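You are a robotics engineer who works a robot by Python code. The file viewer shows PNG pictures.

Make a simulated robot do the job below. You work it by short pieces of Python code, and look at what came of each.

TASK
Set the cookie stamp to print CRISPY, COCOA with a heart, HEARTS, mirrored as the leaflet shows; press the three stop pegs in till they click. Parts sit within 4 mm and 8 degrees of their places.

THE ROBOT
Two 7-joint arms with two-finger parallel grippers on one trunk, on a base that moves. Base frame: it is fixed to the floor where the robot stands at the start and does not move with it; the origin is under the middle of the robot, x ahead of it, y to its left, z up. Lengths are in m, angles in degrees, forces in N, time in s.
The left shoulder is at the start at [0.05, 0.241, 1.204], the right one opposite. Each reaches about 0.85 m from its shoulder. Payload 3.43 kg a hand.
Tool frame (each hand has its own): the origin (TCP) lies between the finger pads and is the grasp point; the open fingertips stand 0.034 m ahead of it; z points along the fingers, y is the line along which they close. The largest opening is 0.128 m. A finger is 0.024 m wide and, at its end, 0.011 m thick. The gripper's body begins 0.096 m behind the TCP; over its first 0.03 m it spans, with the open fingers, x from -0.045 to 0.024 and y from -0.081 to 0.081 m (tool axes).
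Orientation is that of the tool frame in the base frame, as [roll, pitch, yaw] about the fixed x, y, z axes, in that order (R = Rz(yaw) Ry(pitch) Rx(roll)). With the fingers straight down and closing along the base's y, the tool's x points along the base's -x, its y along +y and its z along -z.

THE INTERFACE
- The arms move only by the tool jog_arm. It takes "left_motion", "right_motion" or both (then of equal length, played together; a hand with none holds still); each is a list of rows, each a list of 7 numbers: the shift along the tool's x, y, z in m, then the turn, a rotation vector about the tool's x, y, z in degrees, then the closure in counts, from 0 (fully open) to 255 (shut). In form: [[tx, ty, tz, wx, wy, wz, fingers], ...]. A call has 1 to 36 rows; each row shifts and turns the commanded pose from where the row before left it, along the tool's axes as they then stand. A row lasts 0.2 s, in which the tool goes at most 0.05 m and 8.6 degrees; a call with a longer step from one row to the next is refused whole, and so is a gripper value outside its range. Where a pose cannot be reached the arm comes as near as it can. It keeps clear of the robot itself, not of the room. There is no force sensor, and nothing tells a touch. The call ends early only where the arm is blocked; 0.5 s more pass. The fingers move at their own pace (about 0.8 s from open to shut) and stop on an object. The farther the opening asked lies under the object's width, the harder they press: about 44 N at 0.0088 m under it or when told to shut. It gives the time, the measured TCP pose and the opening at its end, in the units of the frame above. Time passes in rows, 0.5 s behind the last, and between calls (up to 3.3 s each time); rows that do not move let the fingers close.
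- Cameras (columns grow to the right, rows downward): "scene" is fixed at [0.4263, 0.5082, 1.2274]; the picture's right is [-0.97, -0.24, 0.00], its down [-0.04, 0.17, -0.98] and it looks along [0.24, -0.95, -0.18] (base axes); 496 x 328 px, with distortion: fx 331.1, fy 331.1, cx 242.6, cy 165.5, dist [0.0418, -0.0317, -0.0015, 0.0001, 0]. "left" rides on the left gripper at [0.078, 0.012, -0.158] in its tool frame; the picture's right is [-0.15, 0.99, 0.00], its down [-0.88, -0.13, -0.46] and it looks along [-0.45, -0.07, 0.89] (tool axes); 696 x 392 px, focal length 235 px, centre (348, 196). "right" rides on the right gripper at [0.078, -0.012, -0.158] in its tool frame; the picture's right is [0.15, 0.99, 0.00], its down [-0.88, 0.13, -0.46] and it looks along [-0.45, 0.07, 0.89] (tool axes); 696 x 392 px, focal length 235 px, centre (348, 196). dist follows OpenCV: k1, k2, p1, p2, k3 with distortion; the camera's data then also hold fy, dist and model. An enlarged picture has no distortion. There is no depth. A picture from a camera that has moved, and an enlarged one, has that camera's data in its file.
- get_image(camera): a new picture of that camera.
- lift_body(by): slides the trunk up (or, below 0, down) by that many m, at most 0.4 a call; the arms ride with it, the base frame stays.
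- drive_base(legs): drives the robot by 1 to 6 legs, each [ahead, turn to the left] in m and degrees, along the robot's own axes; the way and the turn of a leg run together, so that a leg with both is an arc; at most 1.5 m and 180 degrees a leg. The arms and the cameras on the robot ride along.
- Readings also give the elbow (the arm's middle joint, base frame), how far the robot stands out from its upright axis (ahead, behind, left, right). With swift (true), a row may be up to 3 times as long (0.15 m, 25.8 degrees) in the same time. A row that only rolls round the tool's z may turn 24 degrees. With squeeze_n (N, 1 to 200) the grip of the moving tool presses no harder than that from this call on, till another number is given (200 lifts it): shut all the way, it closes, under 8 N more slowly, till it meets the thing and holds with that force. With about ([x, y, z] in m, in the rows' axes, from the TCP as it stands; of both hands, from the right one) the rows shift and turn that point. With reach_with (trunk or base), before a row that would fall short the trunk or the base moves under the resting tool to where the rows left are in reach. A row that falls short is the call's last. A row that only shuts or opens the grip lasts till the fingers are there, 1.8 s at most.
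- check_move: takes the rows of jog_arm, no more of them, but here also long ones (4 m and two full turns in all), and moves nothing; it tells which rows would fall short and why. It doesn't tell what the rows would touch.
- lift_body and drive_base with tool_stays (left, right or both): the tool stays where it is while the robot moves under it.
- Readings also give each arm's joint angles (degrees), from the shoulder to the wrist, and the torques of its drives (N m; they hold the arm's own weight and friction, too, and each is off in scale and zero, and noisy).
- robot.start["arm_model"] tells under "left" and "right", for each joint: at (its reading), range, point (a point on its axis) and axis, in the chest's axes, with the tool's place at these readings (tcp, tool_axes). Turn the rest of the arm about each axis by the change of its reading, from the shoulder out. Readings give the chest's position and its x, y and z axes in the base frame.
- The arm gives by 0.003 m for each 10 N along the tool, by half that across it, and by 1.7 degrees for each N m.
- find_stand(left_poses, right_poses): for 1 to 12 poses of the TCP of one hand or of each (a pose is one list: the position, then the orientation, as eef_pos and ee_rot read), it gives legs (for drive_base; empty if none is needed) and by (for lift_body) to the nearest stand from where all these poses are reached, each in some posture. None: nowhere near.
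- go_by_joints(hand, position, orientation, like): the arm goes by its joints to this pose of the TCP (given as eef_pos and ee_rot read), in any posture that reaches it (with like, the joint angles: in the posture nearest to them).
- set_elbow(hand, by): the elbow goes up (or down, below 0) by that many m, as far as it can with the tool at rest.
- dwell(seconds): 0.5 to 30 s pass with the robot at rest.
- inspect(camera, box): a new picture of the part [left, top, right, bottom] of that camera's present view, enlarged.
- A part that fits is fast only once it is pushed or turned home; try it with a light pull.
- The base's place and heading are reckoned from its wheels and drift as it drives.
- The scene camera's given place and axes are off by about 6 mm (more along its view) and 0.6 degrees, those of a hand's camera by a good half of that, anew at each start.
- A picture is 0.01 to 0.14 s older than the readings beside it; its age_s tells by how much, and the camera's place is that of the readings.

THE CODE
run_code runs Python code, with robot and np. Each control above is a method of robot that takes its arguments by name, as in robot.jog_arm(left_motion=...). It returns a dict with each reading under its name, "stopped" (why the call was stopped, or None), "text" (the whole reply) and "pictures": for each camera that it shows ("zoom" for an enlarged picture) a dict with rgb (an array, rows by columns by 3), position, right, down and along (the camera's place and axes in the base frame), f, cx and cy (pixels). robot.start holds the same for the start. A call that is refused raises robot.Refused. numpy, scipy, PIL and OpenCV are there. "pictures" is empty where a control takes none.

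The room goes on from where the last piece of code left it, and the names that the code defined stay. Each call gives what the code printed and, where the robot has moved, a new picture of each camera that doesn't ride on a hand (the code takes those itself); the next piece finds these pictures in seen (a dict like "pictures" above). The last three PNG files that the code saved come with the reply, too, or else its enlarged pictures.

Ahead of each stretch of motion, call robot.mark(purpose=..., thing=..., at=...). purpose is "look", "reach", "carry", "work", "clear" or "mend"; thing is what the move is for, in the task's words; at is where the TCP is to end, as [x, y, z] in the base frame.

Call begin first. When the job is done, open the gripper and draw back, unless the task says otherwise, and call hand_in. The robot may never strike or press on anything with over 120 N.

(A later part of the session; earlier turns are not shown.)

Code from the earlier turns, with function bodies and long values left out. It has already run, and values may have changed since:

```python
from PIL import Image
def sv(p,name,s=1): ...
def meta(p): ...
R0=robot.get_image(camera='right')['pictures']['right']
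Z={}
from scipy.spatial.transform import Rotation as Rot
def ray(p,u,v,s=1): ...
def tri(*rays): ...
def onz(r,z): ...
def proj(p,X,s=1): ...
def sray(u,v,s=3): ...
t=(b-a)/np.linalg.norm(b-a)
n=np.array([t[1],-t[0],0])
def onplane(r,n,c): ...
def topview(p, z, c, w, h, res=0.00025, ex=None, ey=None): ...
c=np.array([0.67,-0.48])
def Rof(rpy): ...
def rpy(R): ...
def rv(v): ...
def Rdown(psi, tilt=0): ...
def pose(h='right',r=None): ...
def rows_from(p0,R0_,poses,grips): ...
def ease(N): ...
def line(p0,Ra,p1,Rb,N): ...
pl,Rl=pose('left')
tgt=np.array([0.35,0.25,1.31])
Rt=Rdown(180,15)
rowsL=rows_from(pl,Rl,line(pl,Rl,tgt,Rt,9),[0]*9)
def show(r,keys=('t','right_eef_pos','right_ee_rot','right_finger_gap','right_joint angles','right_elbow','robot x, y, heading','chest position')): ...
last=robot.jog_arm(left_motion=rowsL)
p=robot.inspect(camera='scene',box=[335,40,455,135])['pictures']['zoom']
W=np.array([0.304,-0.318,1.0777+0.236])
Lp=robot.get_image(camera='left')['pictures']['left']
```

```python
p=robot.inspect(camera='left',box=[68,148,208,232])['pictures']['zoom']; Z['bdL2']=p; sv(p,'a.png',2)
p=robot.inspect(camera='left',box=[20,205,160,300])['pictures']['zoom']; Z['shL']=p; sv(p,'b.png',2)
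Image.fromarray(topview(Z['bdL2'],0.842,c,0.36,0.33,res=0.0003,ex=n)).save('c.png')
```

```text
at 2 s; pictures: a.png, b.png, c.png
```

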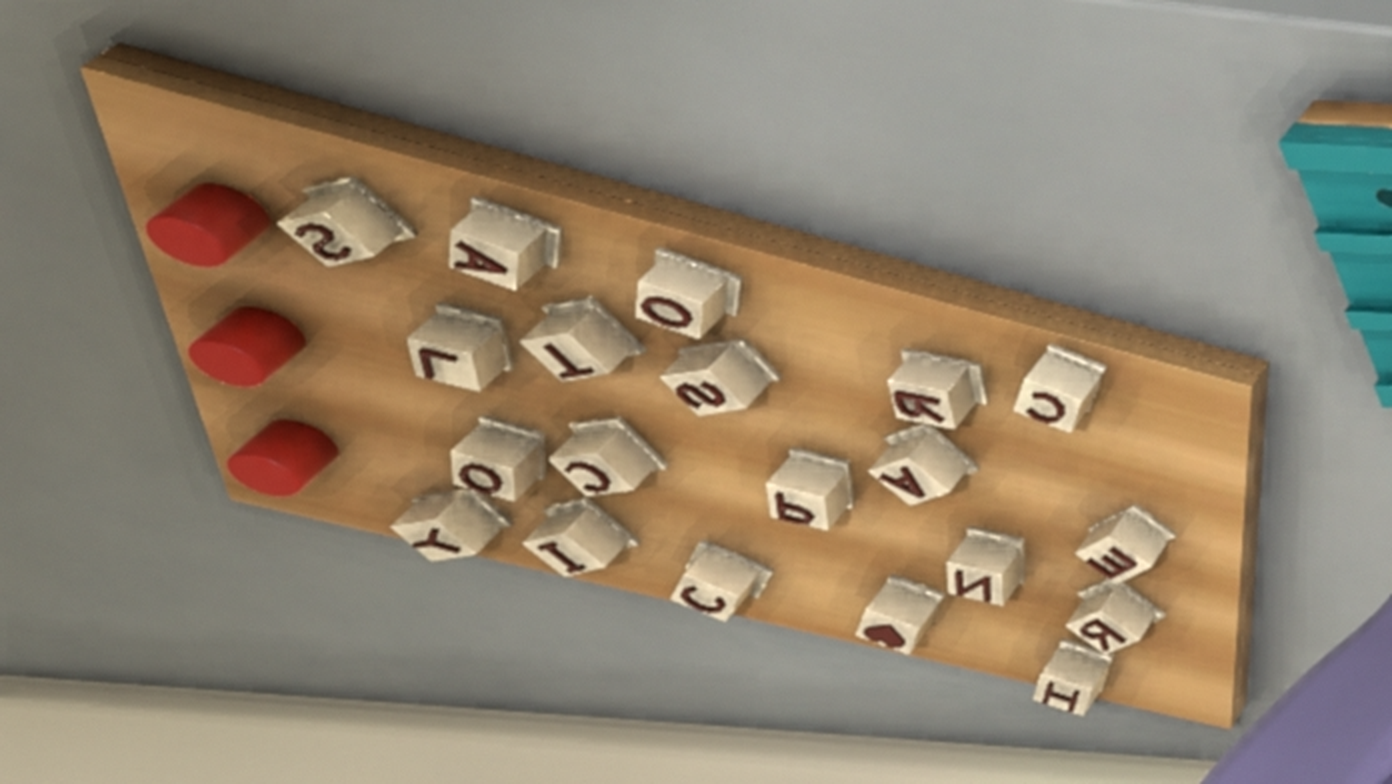

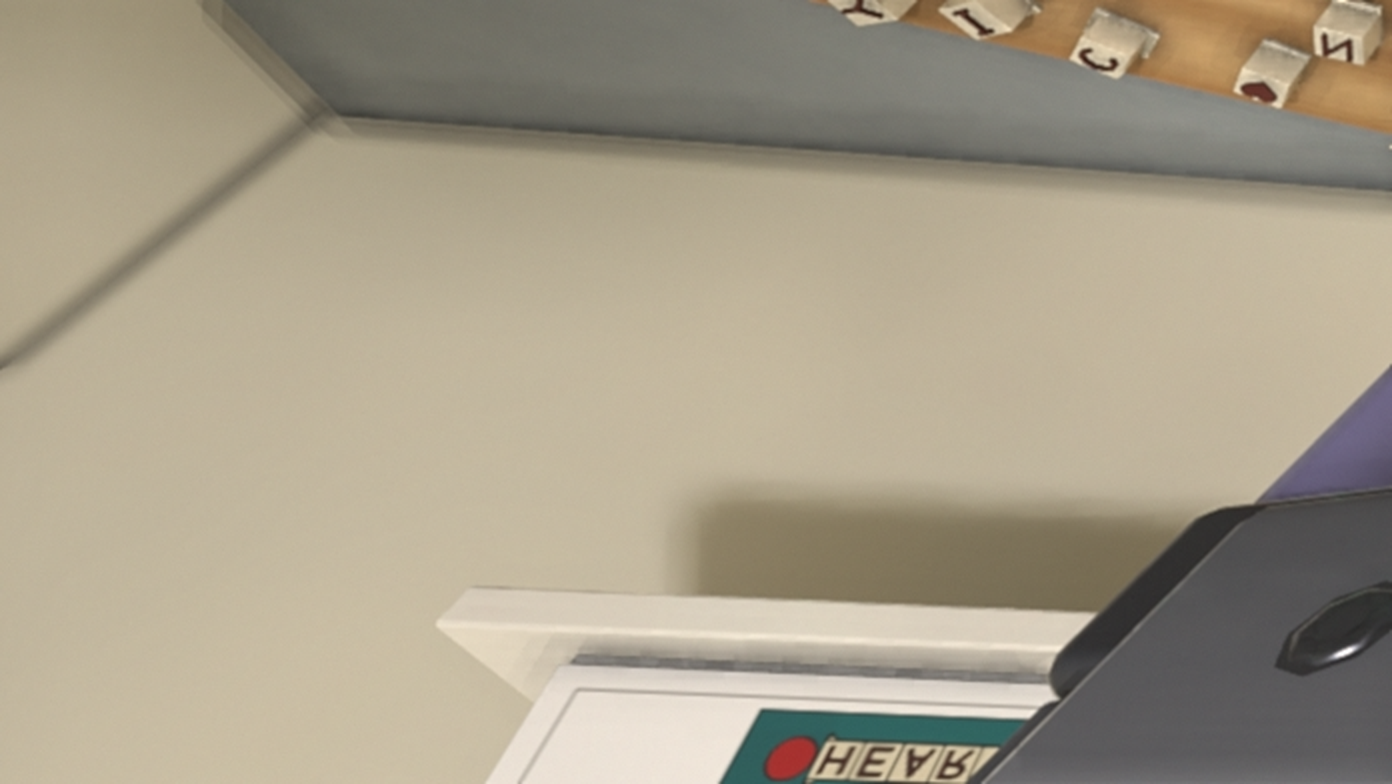

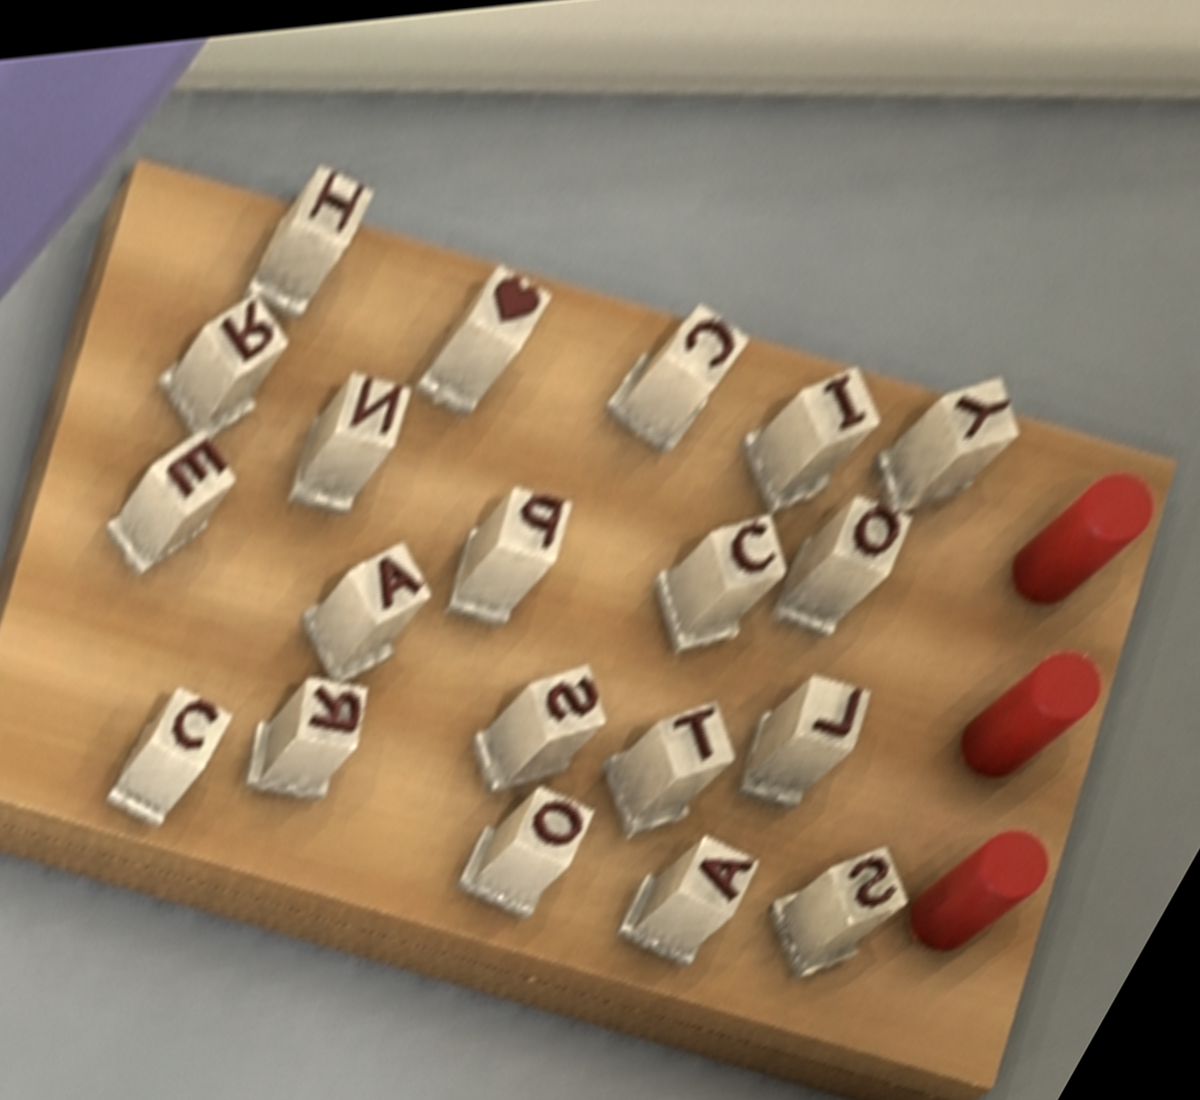

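```python
for nm,a,b in [('shelf top',(1343,343),(436,624)),('shelf bot',(1343,372),(472,588)),('leaflet',(1281,336),(566,665))]:
    X,e=tri(ray(Z['sh'],*a,3),ray(Z['shL'],*b,2)); print(nm,X,e,X@n,X@t)
X,e=tri(ray(Z['f'],213,335,2.5),ray(Z['bdL2'],1061,698,2)); print('H',X,e,X@n,X@t)
X,e=tri(ray(Z['f'],37,417,2.5),ray(Z['bdL2'],1233,727,2)); print('board far corner',X,e,X@n,X@t)
for q in [(335,118),(1385,192)]: X=onz(ray(Z['shL'],*q,2),0.812); print('wall',X@n,X@t)
robot.mark(purpose='reach',thing='stand at the counter with the cookie stamp and its letters',at=[0.46,-0.43,1.078])
last=robot.drive_base(legs=[[0.265,-16.6]]); print(last['text'])
```

```text
shelf top [ 0.7005 -0.5579  1.1101] [2.98, 2.98] 0.8309730792630479 -0.33385076721148255
shelf bot [ 0.7006 -0.5577  1.0973] [2.74, 2.74] 0.831059272892437 -0.3336406636441334
leaflet [ 0.7209 -0.5276  1.116 ] [2.42, 2.42] 0.8418381509206763 -0.29900427188931733
H [ 0.7993 -0.4387  0.8401] [2.91, 2.91] 0.8915079151552799 -0.19127376076420763
board far corner [ 0.845  -0.4024  0.8219] [2.97, 2.97] 0.9248643294148478 -0.14341452685068523
wall 0.9530653518838378 -0.6752270218215766
wall 0.956428456992535 -0.23796121423433422
t: 4.4
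left_eef_pos: [0.6644, 0.1015, 1.3114]
left_ee_rot: [-180.0, 14.8, 163.5]
left_finger_gap: 0.1279
left_joint angles: [147.8, 51.5, -94.4, 102.6, 123.8, -111.7, 56.7]
left_joint torques: [5.76, -4.02, 5.46, -4.27, -0.36, 0.1, 0.19]
left_elbow: [0.5477, 0.3678, 1.3773]
right_eef_pos: [0.458, -0.4308, 1.0792]
right_ee_rot: [179.9, 0.0, 163.3]
right_finger_gap: 0.128
right_joint angles: [-13.3, 109.0, 30.8, 131.3, -65.3, 89.8, -131.3]
right_joint torques: [7.23, 8.97, 6.06, -1.84, 0.08, 0.05, 0.01]
right_elbow: [0.1915, -0.5733, 1.3085]
trunk travel left (down, up): [-0.375, 0.026]
robot x, y, heading: [0.2564, -0.0377, -16.7]
stands out: [0.372, 0.28, 0.535, 0.602]
chest position: [0.2555, -0.039, 1.2038]
chest axes: [[0.9586, -0.2848, -0.0003], [0.2848, 0.9586, 0.0], [0.0003, -0.0001, 1.0]]
at 4 s; pictures: scene
```

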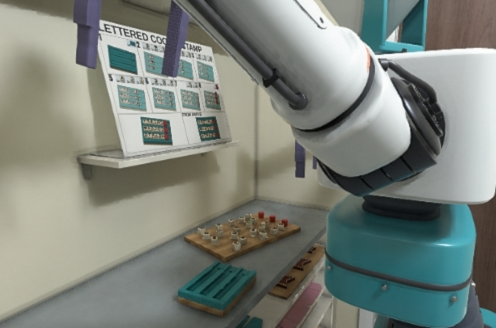

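```python
R1=robot.get_image(camera='right')['pictures']['right']; sv(R1,'a.png',2); print({k:v for k,v in R1.items() if k!='rgb'})
L1=robot.get_image(camera='left')['pictures']['left']; sv(L1,'b.png',2)
r=robot.get_image(camera='right'); print(r['text'][:900])
def campose(p):
    M=np.array([p['right'],p['down'],p['along']],float).T
    u,_,vt=np.linalg.svd(M); return np.array(p['position'],float),u@vt
for P,rr in [(R0,robot.start),(R1,last)]:
    cp,cR=campose(P); tp,tR=pose('right',rr); print(tR.T@(cp-tp)); print((tR.T@cR).T)
```

```text
{'position': array([ 0.3819, -0.4203,  1.237 ]), 'right': array([0.1444, 0.9895, 0.0019]), 'down': array([ 0.881 , -0.1295,  0.4551]), 'along': array([ 0.4506, -0.064 , -0.8904]), 'f': 235.3, 'cx': 348.0, 'cy': 196.0, 'age_s': 0.048}
taken
[ 0.0756 -0.0117 -0.1581]
[[ 0.147   0.9891 -0.0008]
 [-0.8808  0.1305 -0.4551]
 [-0.4501  0.0676  0.8904]]
[ 0.0759 -0.0115 -0.1578]
[[ 0.146   0.9893 -0.0002]
 [-0.881   0.1299 -0.4549]
 [-0.45    0.0666  0.8906]]
at 4 s; pictures: a.png, b.png
```

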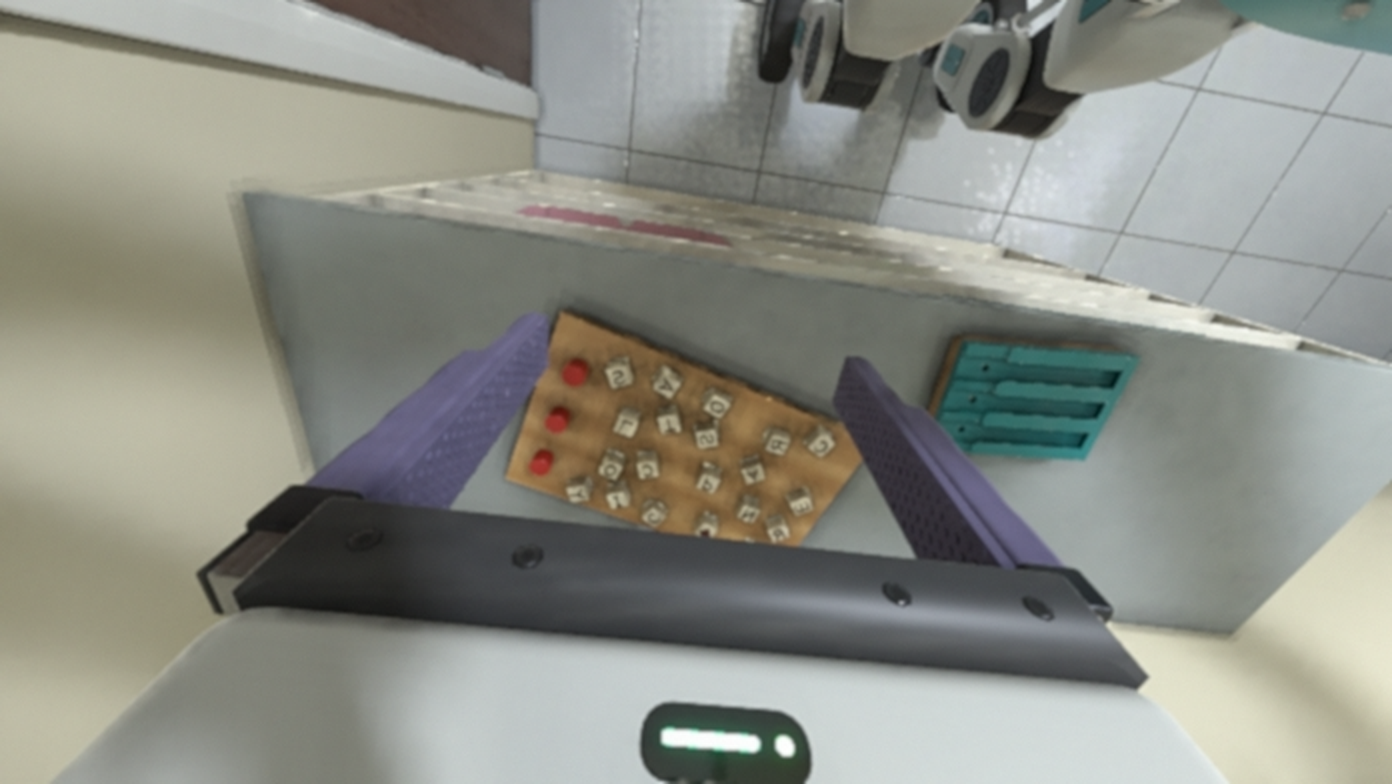

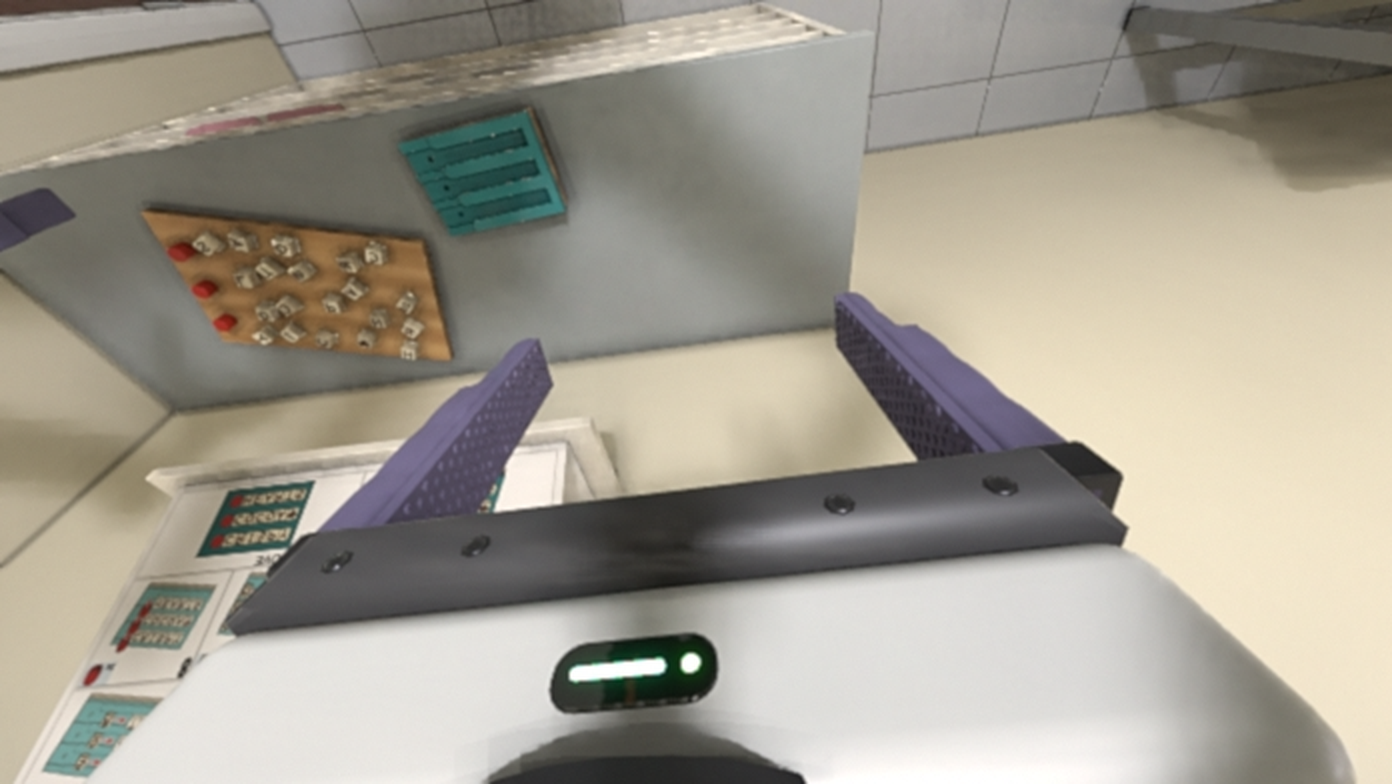

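```python
def zoom(cam,box): return robot.inspect(camera=cam,box=[float(b) for b in box])['pictures']['zoom']
def zoomat(cam,full,X,mag=6):
    H,W=full['rgb'].shape[:2]
    u,v=proj(full,X)[0]; w=W/mag;h=H/mag
    u=min(max(u,w/2),W-w/2); v=min(max(v,h/2),H-h/2)
    return zoom(cam,[u-w/2,v-h/2,u+w/2,v+h/2])
V={}
V['R1']={'full':R1,'read':last,'st':zoom('right',[456,164,576,232]),'b1':zoom('right',[248,152,366,218]),'b2':zoom('right',[248,208,366,274]),'b3':zoom('right',[325,203,443,269])}
V['L1']={'full':L1,'read':last,'st':zoom('left',[182,51,302,119]),'b1':zoom('left',[68,100,186,176]),'b2':zoom('left',[125,112,243,184])}
sv(V['R1']['st'],'a.png',2); sv(V['R1']['b2'],'b.png',2); sv(V['L1']['st'],'c.png',2)
```

```text
at 4 s; pictures: a.png, b.png, c.png
```

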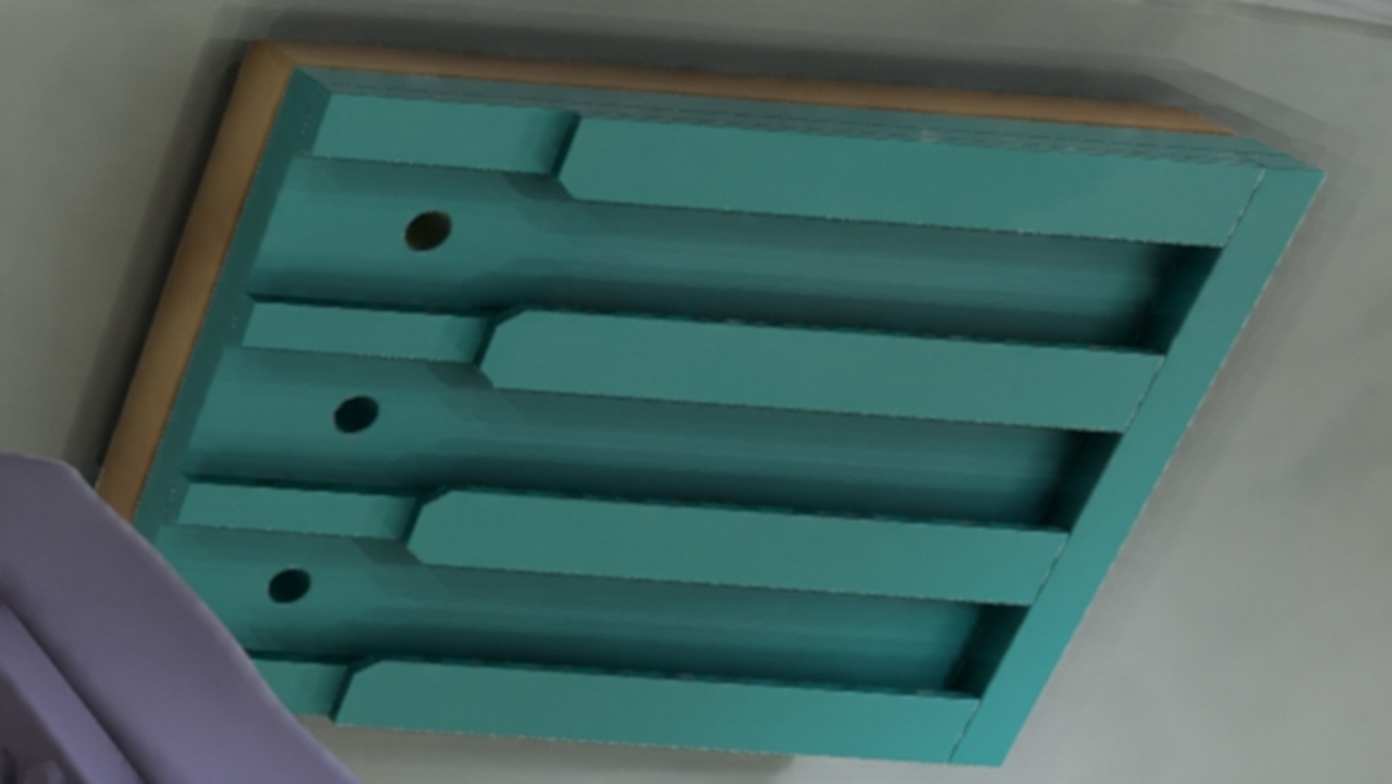

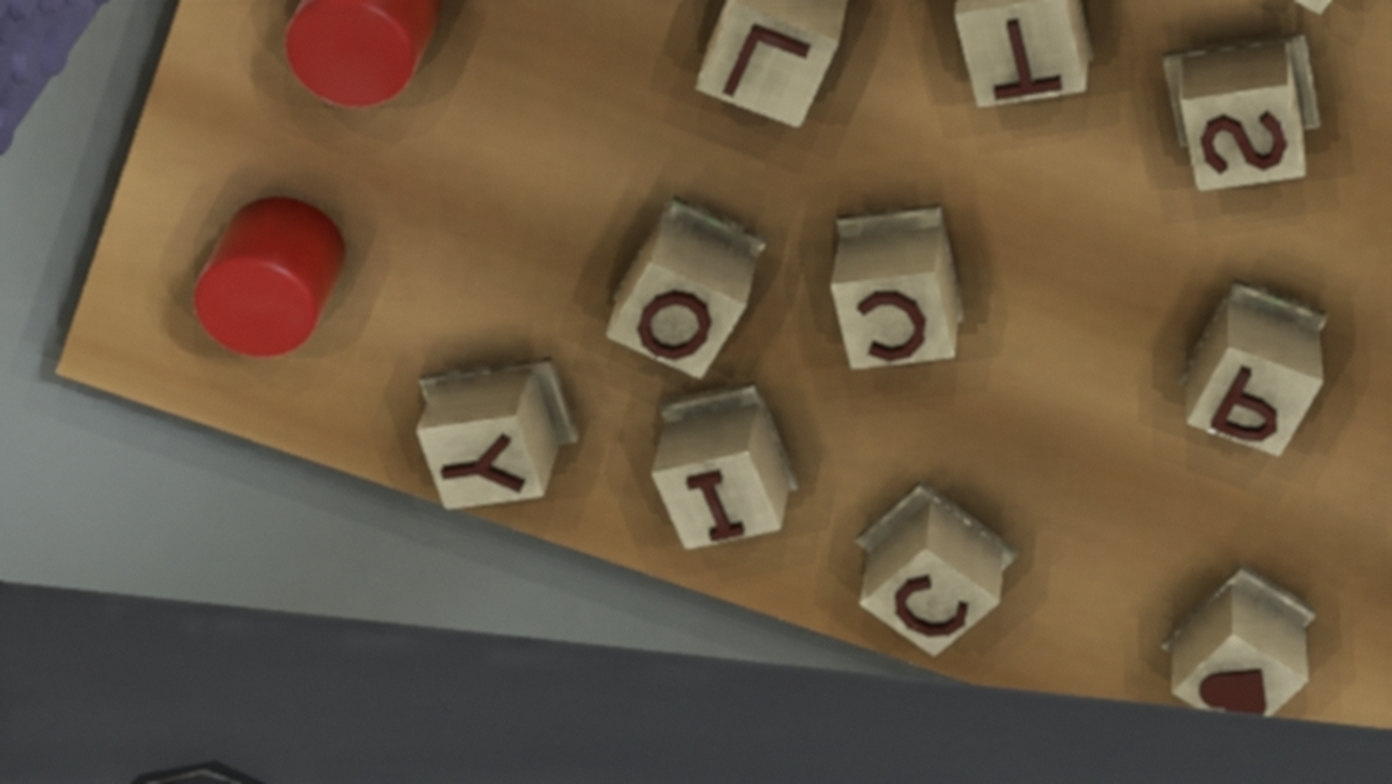

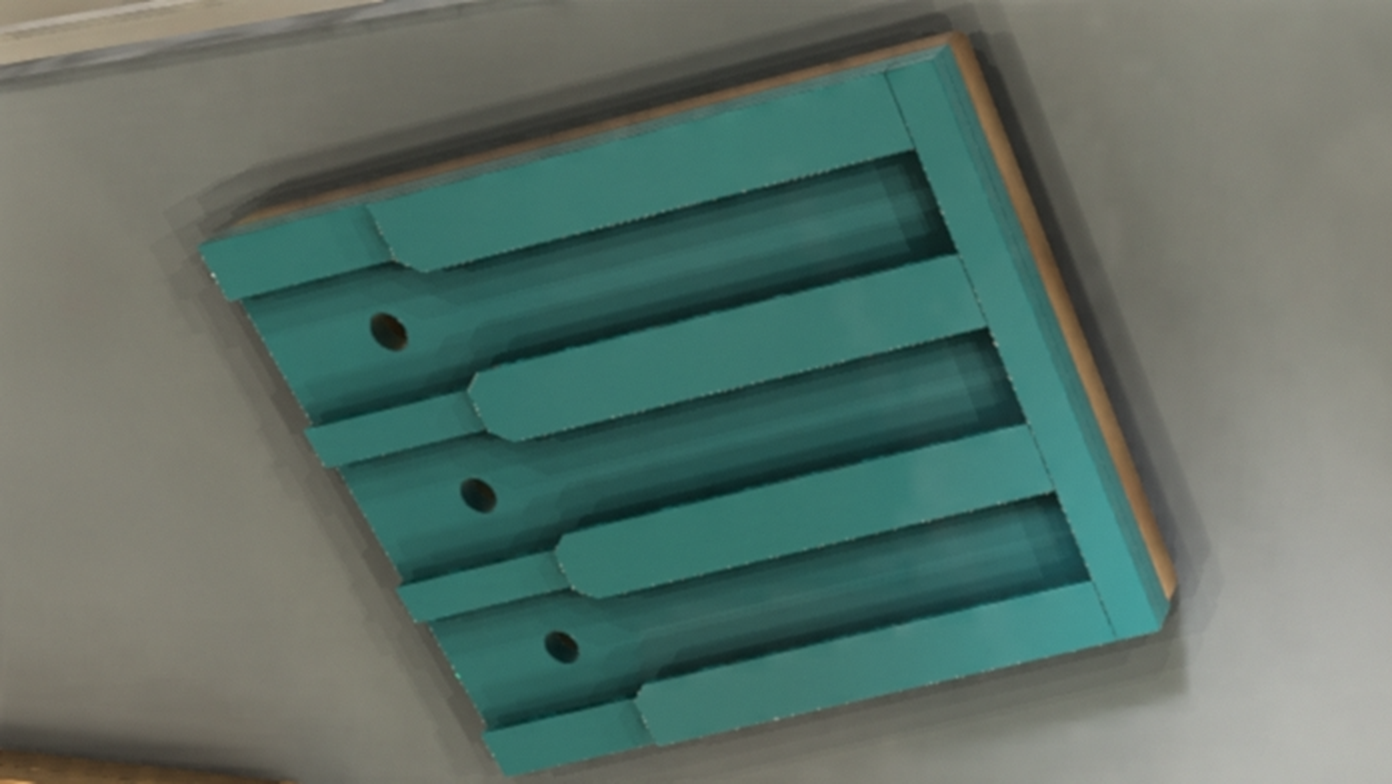

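```python
from scipy.optimize import least_squares
names=['P','g','w','Ll','cx','cw','Lt','e','W','ht','hw','Lh']
d0=dict(P=.0334,g=.0097,w=.0125,Ll=.112,cx=.004,cw=.003,Lt=.148,e=.01,W=.058,ht=.008,hw=.005,Lh=.122)
def spts(d):
    P,g,w,Ll,cx,cw,Lt,e,W,ht,hw,Lh=[d[k] for k in names]
    o={'cN':(-W,e,ht),'cF':(W,e,ht),'lN':(-W,-Ll,ht),'lF':(W,-Ll,ht),'oN':(-W,-Lt,hw),'oF':(W,-Lt,hw)}
    for i,x in enumerate((-P,0,P)):
        o[f'h{i}']=(x,-Lh,0)
        for s,sg in (('n',-1),('f',1)):
            o[f'e{i}{s}']=(x+sg*g,0,ht); o[f'a{i}{s}']=(x+sg*(g+cw),-Ll,ht); o[f'b{i}{s}']=(x+sg*g,-Ll+cx,ht); o[f'o{i}{s}']=(x+sg*w,-Lt,hw); o[f'f{i}{s}']=(x+sg*w,-Lt,0)
    return {k:np.array(v) for k,v in o.items()}
obs=[(V['R1']['st'],2,dict(cN=(1325,171),cF=(1001,766),e0n=(1223,246),e0f=(1165,354),e1n=(1123,432),e1f=(1068,533),e2n=(1030,605),e2f=(978,699),lN=(581,119),a0n=(559,181),b0n=(574,198),b0f=(527,310),a0f=(497,324),a1n=(481,369),b1n=(495,387),b1f=(451,490),a1f=(423,504),a2n=(407,547),b2n=(422,563),b2f=(381,660),a2f=(354,672),lF=(334,723),oN=(333,95),o0n=(312,155),o0f=(257,302),o1n=(241,346),o1f=(191,483),o2n=(177,524),h0=(428,230),h1=(356,414),h2=(289,585))),
(V['L1']['st'],2,dict(cN=(935,58),cF=(1160,631),e0n=(917,150),e0f=(959,253),e1n=(989,326),e1f=(1029,423),e2n=(1056,491),e2f=(1093,581),lN=(368,208),a0n=(395,261),b0n=(425,272),b0f=(478,372),a0f=(468,390),a1n=(488,430),b1n=(518,441),b1f=(563,534),a1f=(554,549),a2n=(573,587),b2n=(601,597),b2f=(643,685),a2f=(635,699),lF=(655,744),oN=(200,248),o0n=(229,301),o0f=(304,430),o1n=(326,467),o1f=(397,589),o2n=(417,623),o2f=(484,735),oF=(506,777),h0=(388,331),h1=(478,495),h2=(561,647))),
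(Z['st'],3,dict(cF=(137,528),cN=(825,740),oF=(720,88),oN=(1323,238),h2=(756,205),h1=(935,250),h0=(1121,298),o2f=(769,101),f2f=(769,124),o2n=(904,134),o1f=(942,143),f1f=(942,167),o1n=(1081,178),o0f=(1122,188),f0f=(1122,211),o0n=(1270,223),e2f=(256,513),e2n=(371,548),e1f=(450,573),e1n=(572,608),e0f=(651,634),e0n=(780,672),lF=(594,172))),
(Z['stL'],2,dict(cN=(1025,375),oN=(303,319),o0n=(305,359),o0f=(311,456),o1n=(313,484),o1f=(320,576),o2n=(322,603),o2f=(327,690),oF=(329,724),h0=(429,405),h1=(433,527),h2=(438,643),e0n=(975,423),e0f=(970,494),e1n=(965,546),e1f=(961,614),e2n=(957,662),b0n=(495,389),b0f=(498,464),b1n=(498,514),b1f=(502,584),b2n=(502,632)))]
def Rz(a):
    c,s=np.cos(np.radians(a)),np.sin(np.radians(a)); return np.array([[c,-s,0],[s,c,0],[0,0,1.]])
def pj(p,cp,cR,X,s=1):
    Y=(np.atleast_2d(X)-cp)@cR
    return np.stack([(p['cx']+p['f']*Y[:,0]/Y[:,2]+.5)*s-.5,(p['cy']+p['f']*Y[:,1]/Y[:,2]+.5)*s-.5],1)
def res(x):
    d=dict(zip(names,x[:12])); o=x[12:15]; R=Rz(x[15]); sp=spts(d); out=[]
    for i,(p,s,ob) in enumerate(obs):
        dl=x[16+6*i:22+6*i]; cp,cR=campose(p); cp=cp+dl[:3]; cR=cR@rv(dl[3:])
        X=np.array([sp[k] for k in ob])@R.T+o
        out.append((pj(p,cp,cR,X,s)-np.array(list(ob.values()))).ravel()/1.2)
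        k=[1,1,3,2][i]; out.append(dl/np.array([.002*k]*3+[.25*k]*3))
    return np.concatenate(out)
x0=np.r_[[d0[k] for k in names],0.657,-0.077,0.835,-12.5,np.zeros(24)]
s=least_squares(res,x0,x_scale=np.r_[[1e-3]*15,1,([1e-3]*3+[.1]*3)*4],loss='soft_l1')
sd=dict(zip(names,s.x[:12])); print({k:round(v*1000,2) for k,v in sd.items()}); print(s.x[12:16]); print(s.x[16:].reshape(4,6)); print(np.sqrt(np.mean(s.fun**2)))
stamp0=s.x[12:16].copy()
```

```text
{'P': np.float64(32.69), 'g': np.float64(9.52), 'w': np.float64(12.62), 'Ll': np.float64(107.19), 'cx': np.float64(3.76), 'cw': np.float64(2.83), 'Lt': np.float64(144.6), 'e': np.float64(10.0), 'W': np.float64(55.11), 'ht': np.float64(6.15), 'hw': np.float64(3.95), 'Lh': np.float64(119.5)}
[  0.6488  -0.0759   0.8474 -12.7933]
[[-0.0015  0.0006 -0.0011  0.0565 -0.0087  0.009 ]
 [ 0.0023 -0.0008  0.0004 -0.1906  0.0829 -0.1666]
 [-0.0062  0.0001  0.0028  0.2584  0.1866 -0.2607]
 [ 0.0007  0.0005  0.0014 -0.0336 -0.083  -0.2906]]
0.8731946739986457
at 4 s; pictures: none, as the robot has not moved
```

```python
code=r'''
import numpy as np, cv2
from scipy.spatial.transform import Rotation as Rot
from scipy.ndimage import map_coordinates, gaussian_filter
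def prep(p,sig=0.8):
    if 'g' not in p:
        a=np.asarray(p['rgb']).astype(np.float32)
        p['g']=np.stack([gaussian_filter(np.log(a[...,c]+25.),sig) for c in range(3)],0)
    return p['g']
def pjc(p,cp,cR,X):
    Y=(X-cp)@cR
    return np.stack([p['cx']+p['f']*Y[:,0]/Y[:,2],p['cy']+p['f']*Y[:,1]/Y[:,2]],1)
def occluded(cp,X,boxes,eps=0.0006):
    # boxes: (origin,R,lo,hi)
    occ=np.zeros(len(X),bool); D=cp-X; L=np.linalg.norm(D,axis=1); D=D/L[:,None]
    for o,R,lo,hi in boxes:
        x=(X-o)@R; d=D@R; d=np.where(np.abs(d)<1e-9,1e-9,d)
        t1=(np.array(lo)+5e-5-x)/d; t2=(np.array(hi)-5e-5-x)/d
        tn=np.minimum(t1,t2).max(1); tf=np.maximum(t1,t2).min(1)
        occ|=(tf>np.maximum(tn,0)+1e-5)&(tf>eps*0.3)&(tn<L)
    return occ
def search(p,uv,nrm,k,thr=0.012):
    g=prep(p); s=np.arange(-k-1,k+1.01,0.5); tg=np.stack([-nrm[:,1],nrm[:,0]],1)
    prof=0
    for o in (-1.5,0,1.5):
        P=uv[:,None,:]+s[None,:,None]*nrm[:,None,:]+o*tg[:,None,:]
        prof=prof+np.stack([map_coordinates(g[c],[P[...,1],P[...,0]],order=1,mode='nearest') for c in range(3)],-1)/3
    d=(prof[:,2:]-prof[:,:-2]); sm=s[1:-1]
    lum=d.mean(-1); chroma=d-lum[...,None]
    m=np.sqrt(lum**2+2.0*(chroma**2).sum(-1))
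    pk=(m[:,1:-1]>=m[:,:-2])&(m[:,1:-1]>=m[:,2:])
    sc=np.where(pk,m[:,1:-1]*np.exp(-0.5*(sm[1:-1]/(0.8*k))**2),0)
    j=sc.argmax(1)+1; i=np.arange(len(uv))
    a,b,c=m[i,j-1],m[i,j],m[i,j+1]; den=a-2*b+c
    off=sm[j]+0.5*np.clip(np.where(np.abs(den)>1e-9,0.5*(a-c)/np.where(np.abs(den)>1e-9,den,1),0),-1,1)
    ok=(sc.max(1)>0)&(b>thr)
    return off,ok,b
def seg(a,b,n,m=0.12):
    a=np.array(a,float);b=np.array(b,float); u=np.linspace(m,1-m,n)[:,None]
    T=(b-a)/np.linalg.norm(b-a)
    return a+(b-a)*u,np.repeat(T[None],n,0)
def circ(c,r,n):
    th=np.arange(n)*2*np.pi/n
    return np.array(c)+r*np.stack([np.cos(th),np.sin(th),0*th],1),np.stack([-np.sin(th),np.cos(th),0*th],1)
def cat(L): return np.concatenate([l[0] for l in L]),np.concatenate([l[1] for l in L])
def tile_model(d):
    a,b,h,fl,hf=d['a'],d['b'],d['h'],d['fl'],d['hf']; L=[]
    for s in (-1,1):
        L+=[seg((-a,s*b,h),(a,s*b,h),9),seg((s*a,-b,h),(s*a,b,h),9),seg((-a,s*fl,hf),(a,s*fl,hf),4,0.25)]
        for q in (-1,1): L.append(seg((s*a,q*b,h*0.3),(s*a,q*b,h),5))
    return cat(L)
def tile_boxes(d): return [((-d['a'],-d['b'],0),(d['a'],d['b'],d['h'])),((-d['a'],-d['fl'],0),(d['a'],d['fl'],d['hf']))]
def stamp_model(d):
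    P,g,w,Ll,cx,cw,Lt,e,W,ht,hw,Lh=[d[k] for k in ['P','g','w','Ll','cx','cw','Lt','e','W','ht','hw','Lh']]; L=[]
    L+=[seg((-W,e,ht),(W,e,ht),20,.03)]
    for s in (-1,1): L+=[seg((s*W,e,ht),(s*W,-Ll,ht),20,.03),seg((s*W,-Ll,hw),(s*W,-Lt,hw),8)]
    xs=[-W]
    for x in (-P,0,P):
        L+=[circ((x,-Lh,0),d['rh'],16),seg((x-g,0,ht),(x+g,0,ht),6),seg((x-w,-Lt,0),(x+w,-Lt,0),5,.2)]
        for s in (-1,1):
            L+=[seg((x+s*g,0,ht),(x+s*g,-Ll+cx,ht),20,.03),seg((x+s*w,-Ll,hw),(x+s*w,-Lt,hw),9),seg((x+s*g,-Ll+cx,ht),(x+s*(g+cw),-Ll,ht),2,.35)]
        xs+=[x-w,x+w]
    xs.append(W)
    for i in range(0,8,2): L+=[seg((xs[i],-Lt,hw),(xs[i+1],-Lt,hw),3,.25),seg((xs[i],-Ll,ht),(xs[i+1],-Ll,ht),3,.25)]
    return cat(L)
def stamp_boxes(d):
    P,g,w,Ll,cx,cw,Lt,e,W,ht,hw,Lh=[d[k] for k in ['P','g','w','Ll','cx','cw','Lt','e','W','ht','hw','Lh']]
    B=[((-W,0,0),(W,e,ht))]
    xs=[-W,-P-w,-P+w,-w,w,P-w,P+w,W]; xg=[-W,-P-g,-P+g,-g,g,P-g,P+g,W]
    for i in range(0,8,2): B+=[((xs[i],-Lt,0),(xs[i+1],0,hw)),((xs[i],-Ll,hw),(xs[i+1],0,ht)),((xg[i],-Ll+cx,hw),(xg[i+1],0,ht))]
    return B
def hand_boxes(tp,tR,gap,m=0.0015):
    B=[(tp,tR,(-0.047,-0.083,-0.13),(0.026,0.083,-0.094))]
    for s in (-1,1):
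        for z0,z1,th,wd in ((-0.006,0.034,0.014,0.012),(-0.05,-0.006,0.021,0.0125),(-0.1,-0.05,0.024,0.015)):
            ys=sorted((s*(gap/2-m),s*(gap/2+th+m)))
            B.append((tp,tR,(-wd-m,ys[0],z0),(wd+m,ys[1],z1+m)))
    return B
def match(p,cp,cR,X,T,boxes,k,thr=0.012):
    H,W=p['rgb'].shape[:2]
    uv=pjc(p,cp,cR,X); tg=pjc(p,cp,cR,X+T*1e-4)-uv; ln=np.linalg.norm(tg,axis=1); tg/=ln[:,None]+1e-12
    nrm=np.stack([-tg[:,1],tg[:,0]],1)
    ok=(uv[:,0]>k+3)&(uv[:,0]<W-k-4)&(uv[:,1]>k+3)&(uv[:,1]<H-k-4)&(ln>0.25*ln.max())&(((X-cp)@cR)[:,2]>0.02)
    idx=np.where(ok)[0]
    if len(idx): idx=idx[~occluded(cp,X[idx],boxes)]
    if not len(idx): return idx,np.zeros((0,2)),np.zeros((0,2))
    off,good,st=search(p,uv[idx],nrm[idx],k,thr)
    return idx[good],(uv[idx]+off[:,None]*nrm[idx])[good],nrm[idx][good]
'''
open('/workdir/runs/start0/vis.py','w').write(code); exec(code)
td=dict(a=.009,b=.009,h=.0175,fl=.012,hf=.0025); sd['rh']=.0033
sd={k:float(v) for k,v in sd.items()}
# first top view from the right camera, to set the tiles going
zt_top=0.850
ims=[topview(V['R1'][k],zt_top,c,0.36,0.33,res=0.0003,ex=n) for k in ('b1','b2','b3')]
im=ims[0]
for j in ims[1:]: im=np.where((cv2.erode((j.sum(2)>0).astype(np.uint8),np.ones((7,7)))>0)[...,None],j,im)
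Image.fromarray(im).save('a.png')
ims=[topview(V['L1'][k],zt_top,c,0.36,0.33,res=0.0003,ex=n) for k in ('b1','b2')]
im=np.where((cv2.erode((ims[1].sum(2)>0).astype(np.uint8),np.ones((7,7)))>0)[...,None],ims[1],ims[0])
Image.fromarray(im).save('b.png')
```

```text
at 4 s; pictures: a.png, b.png
```

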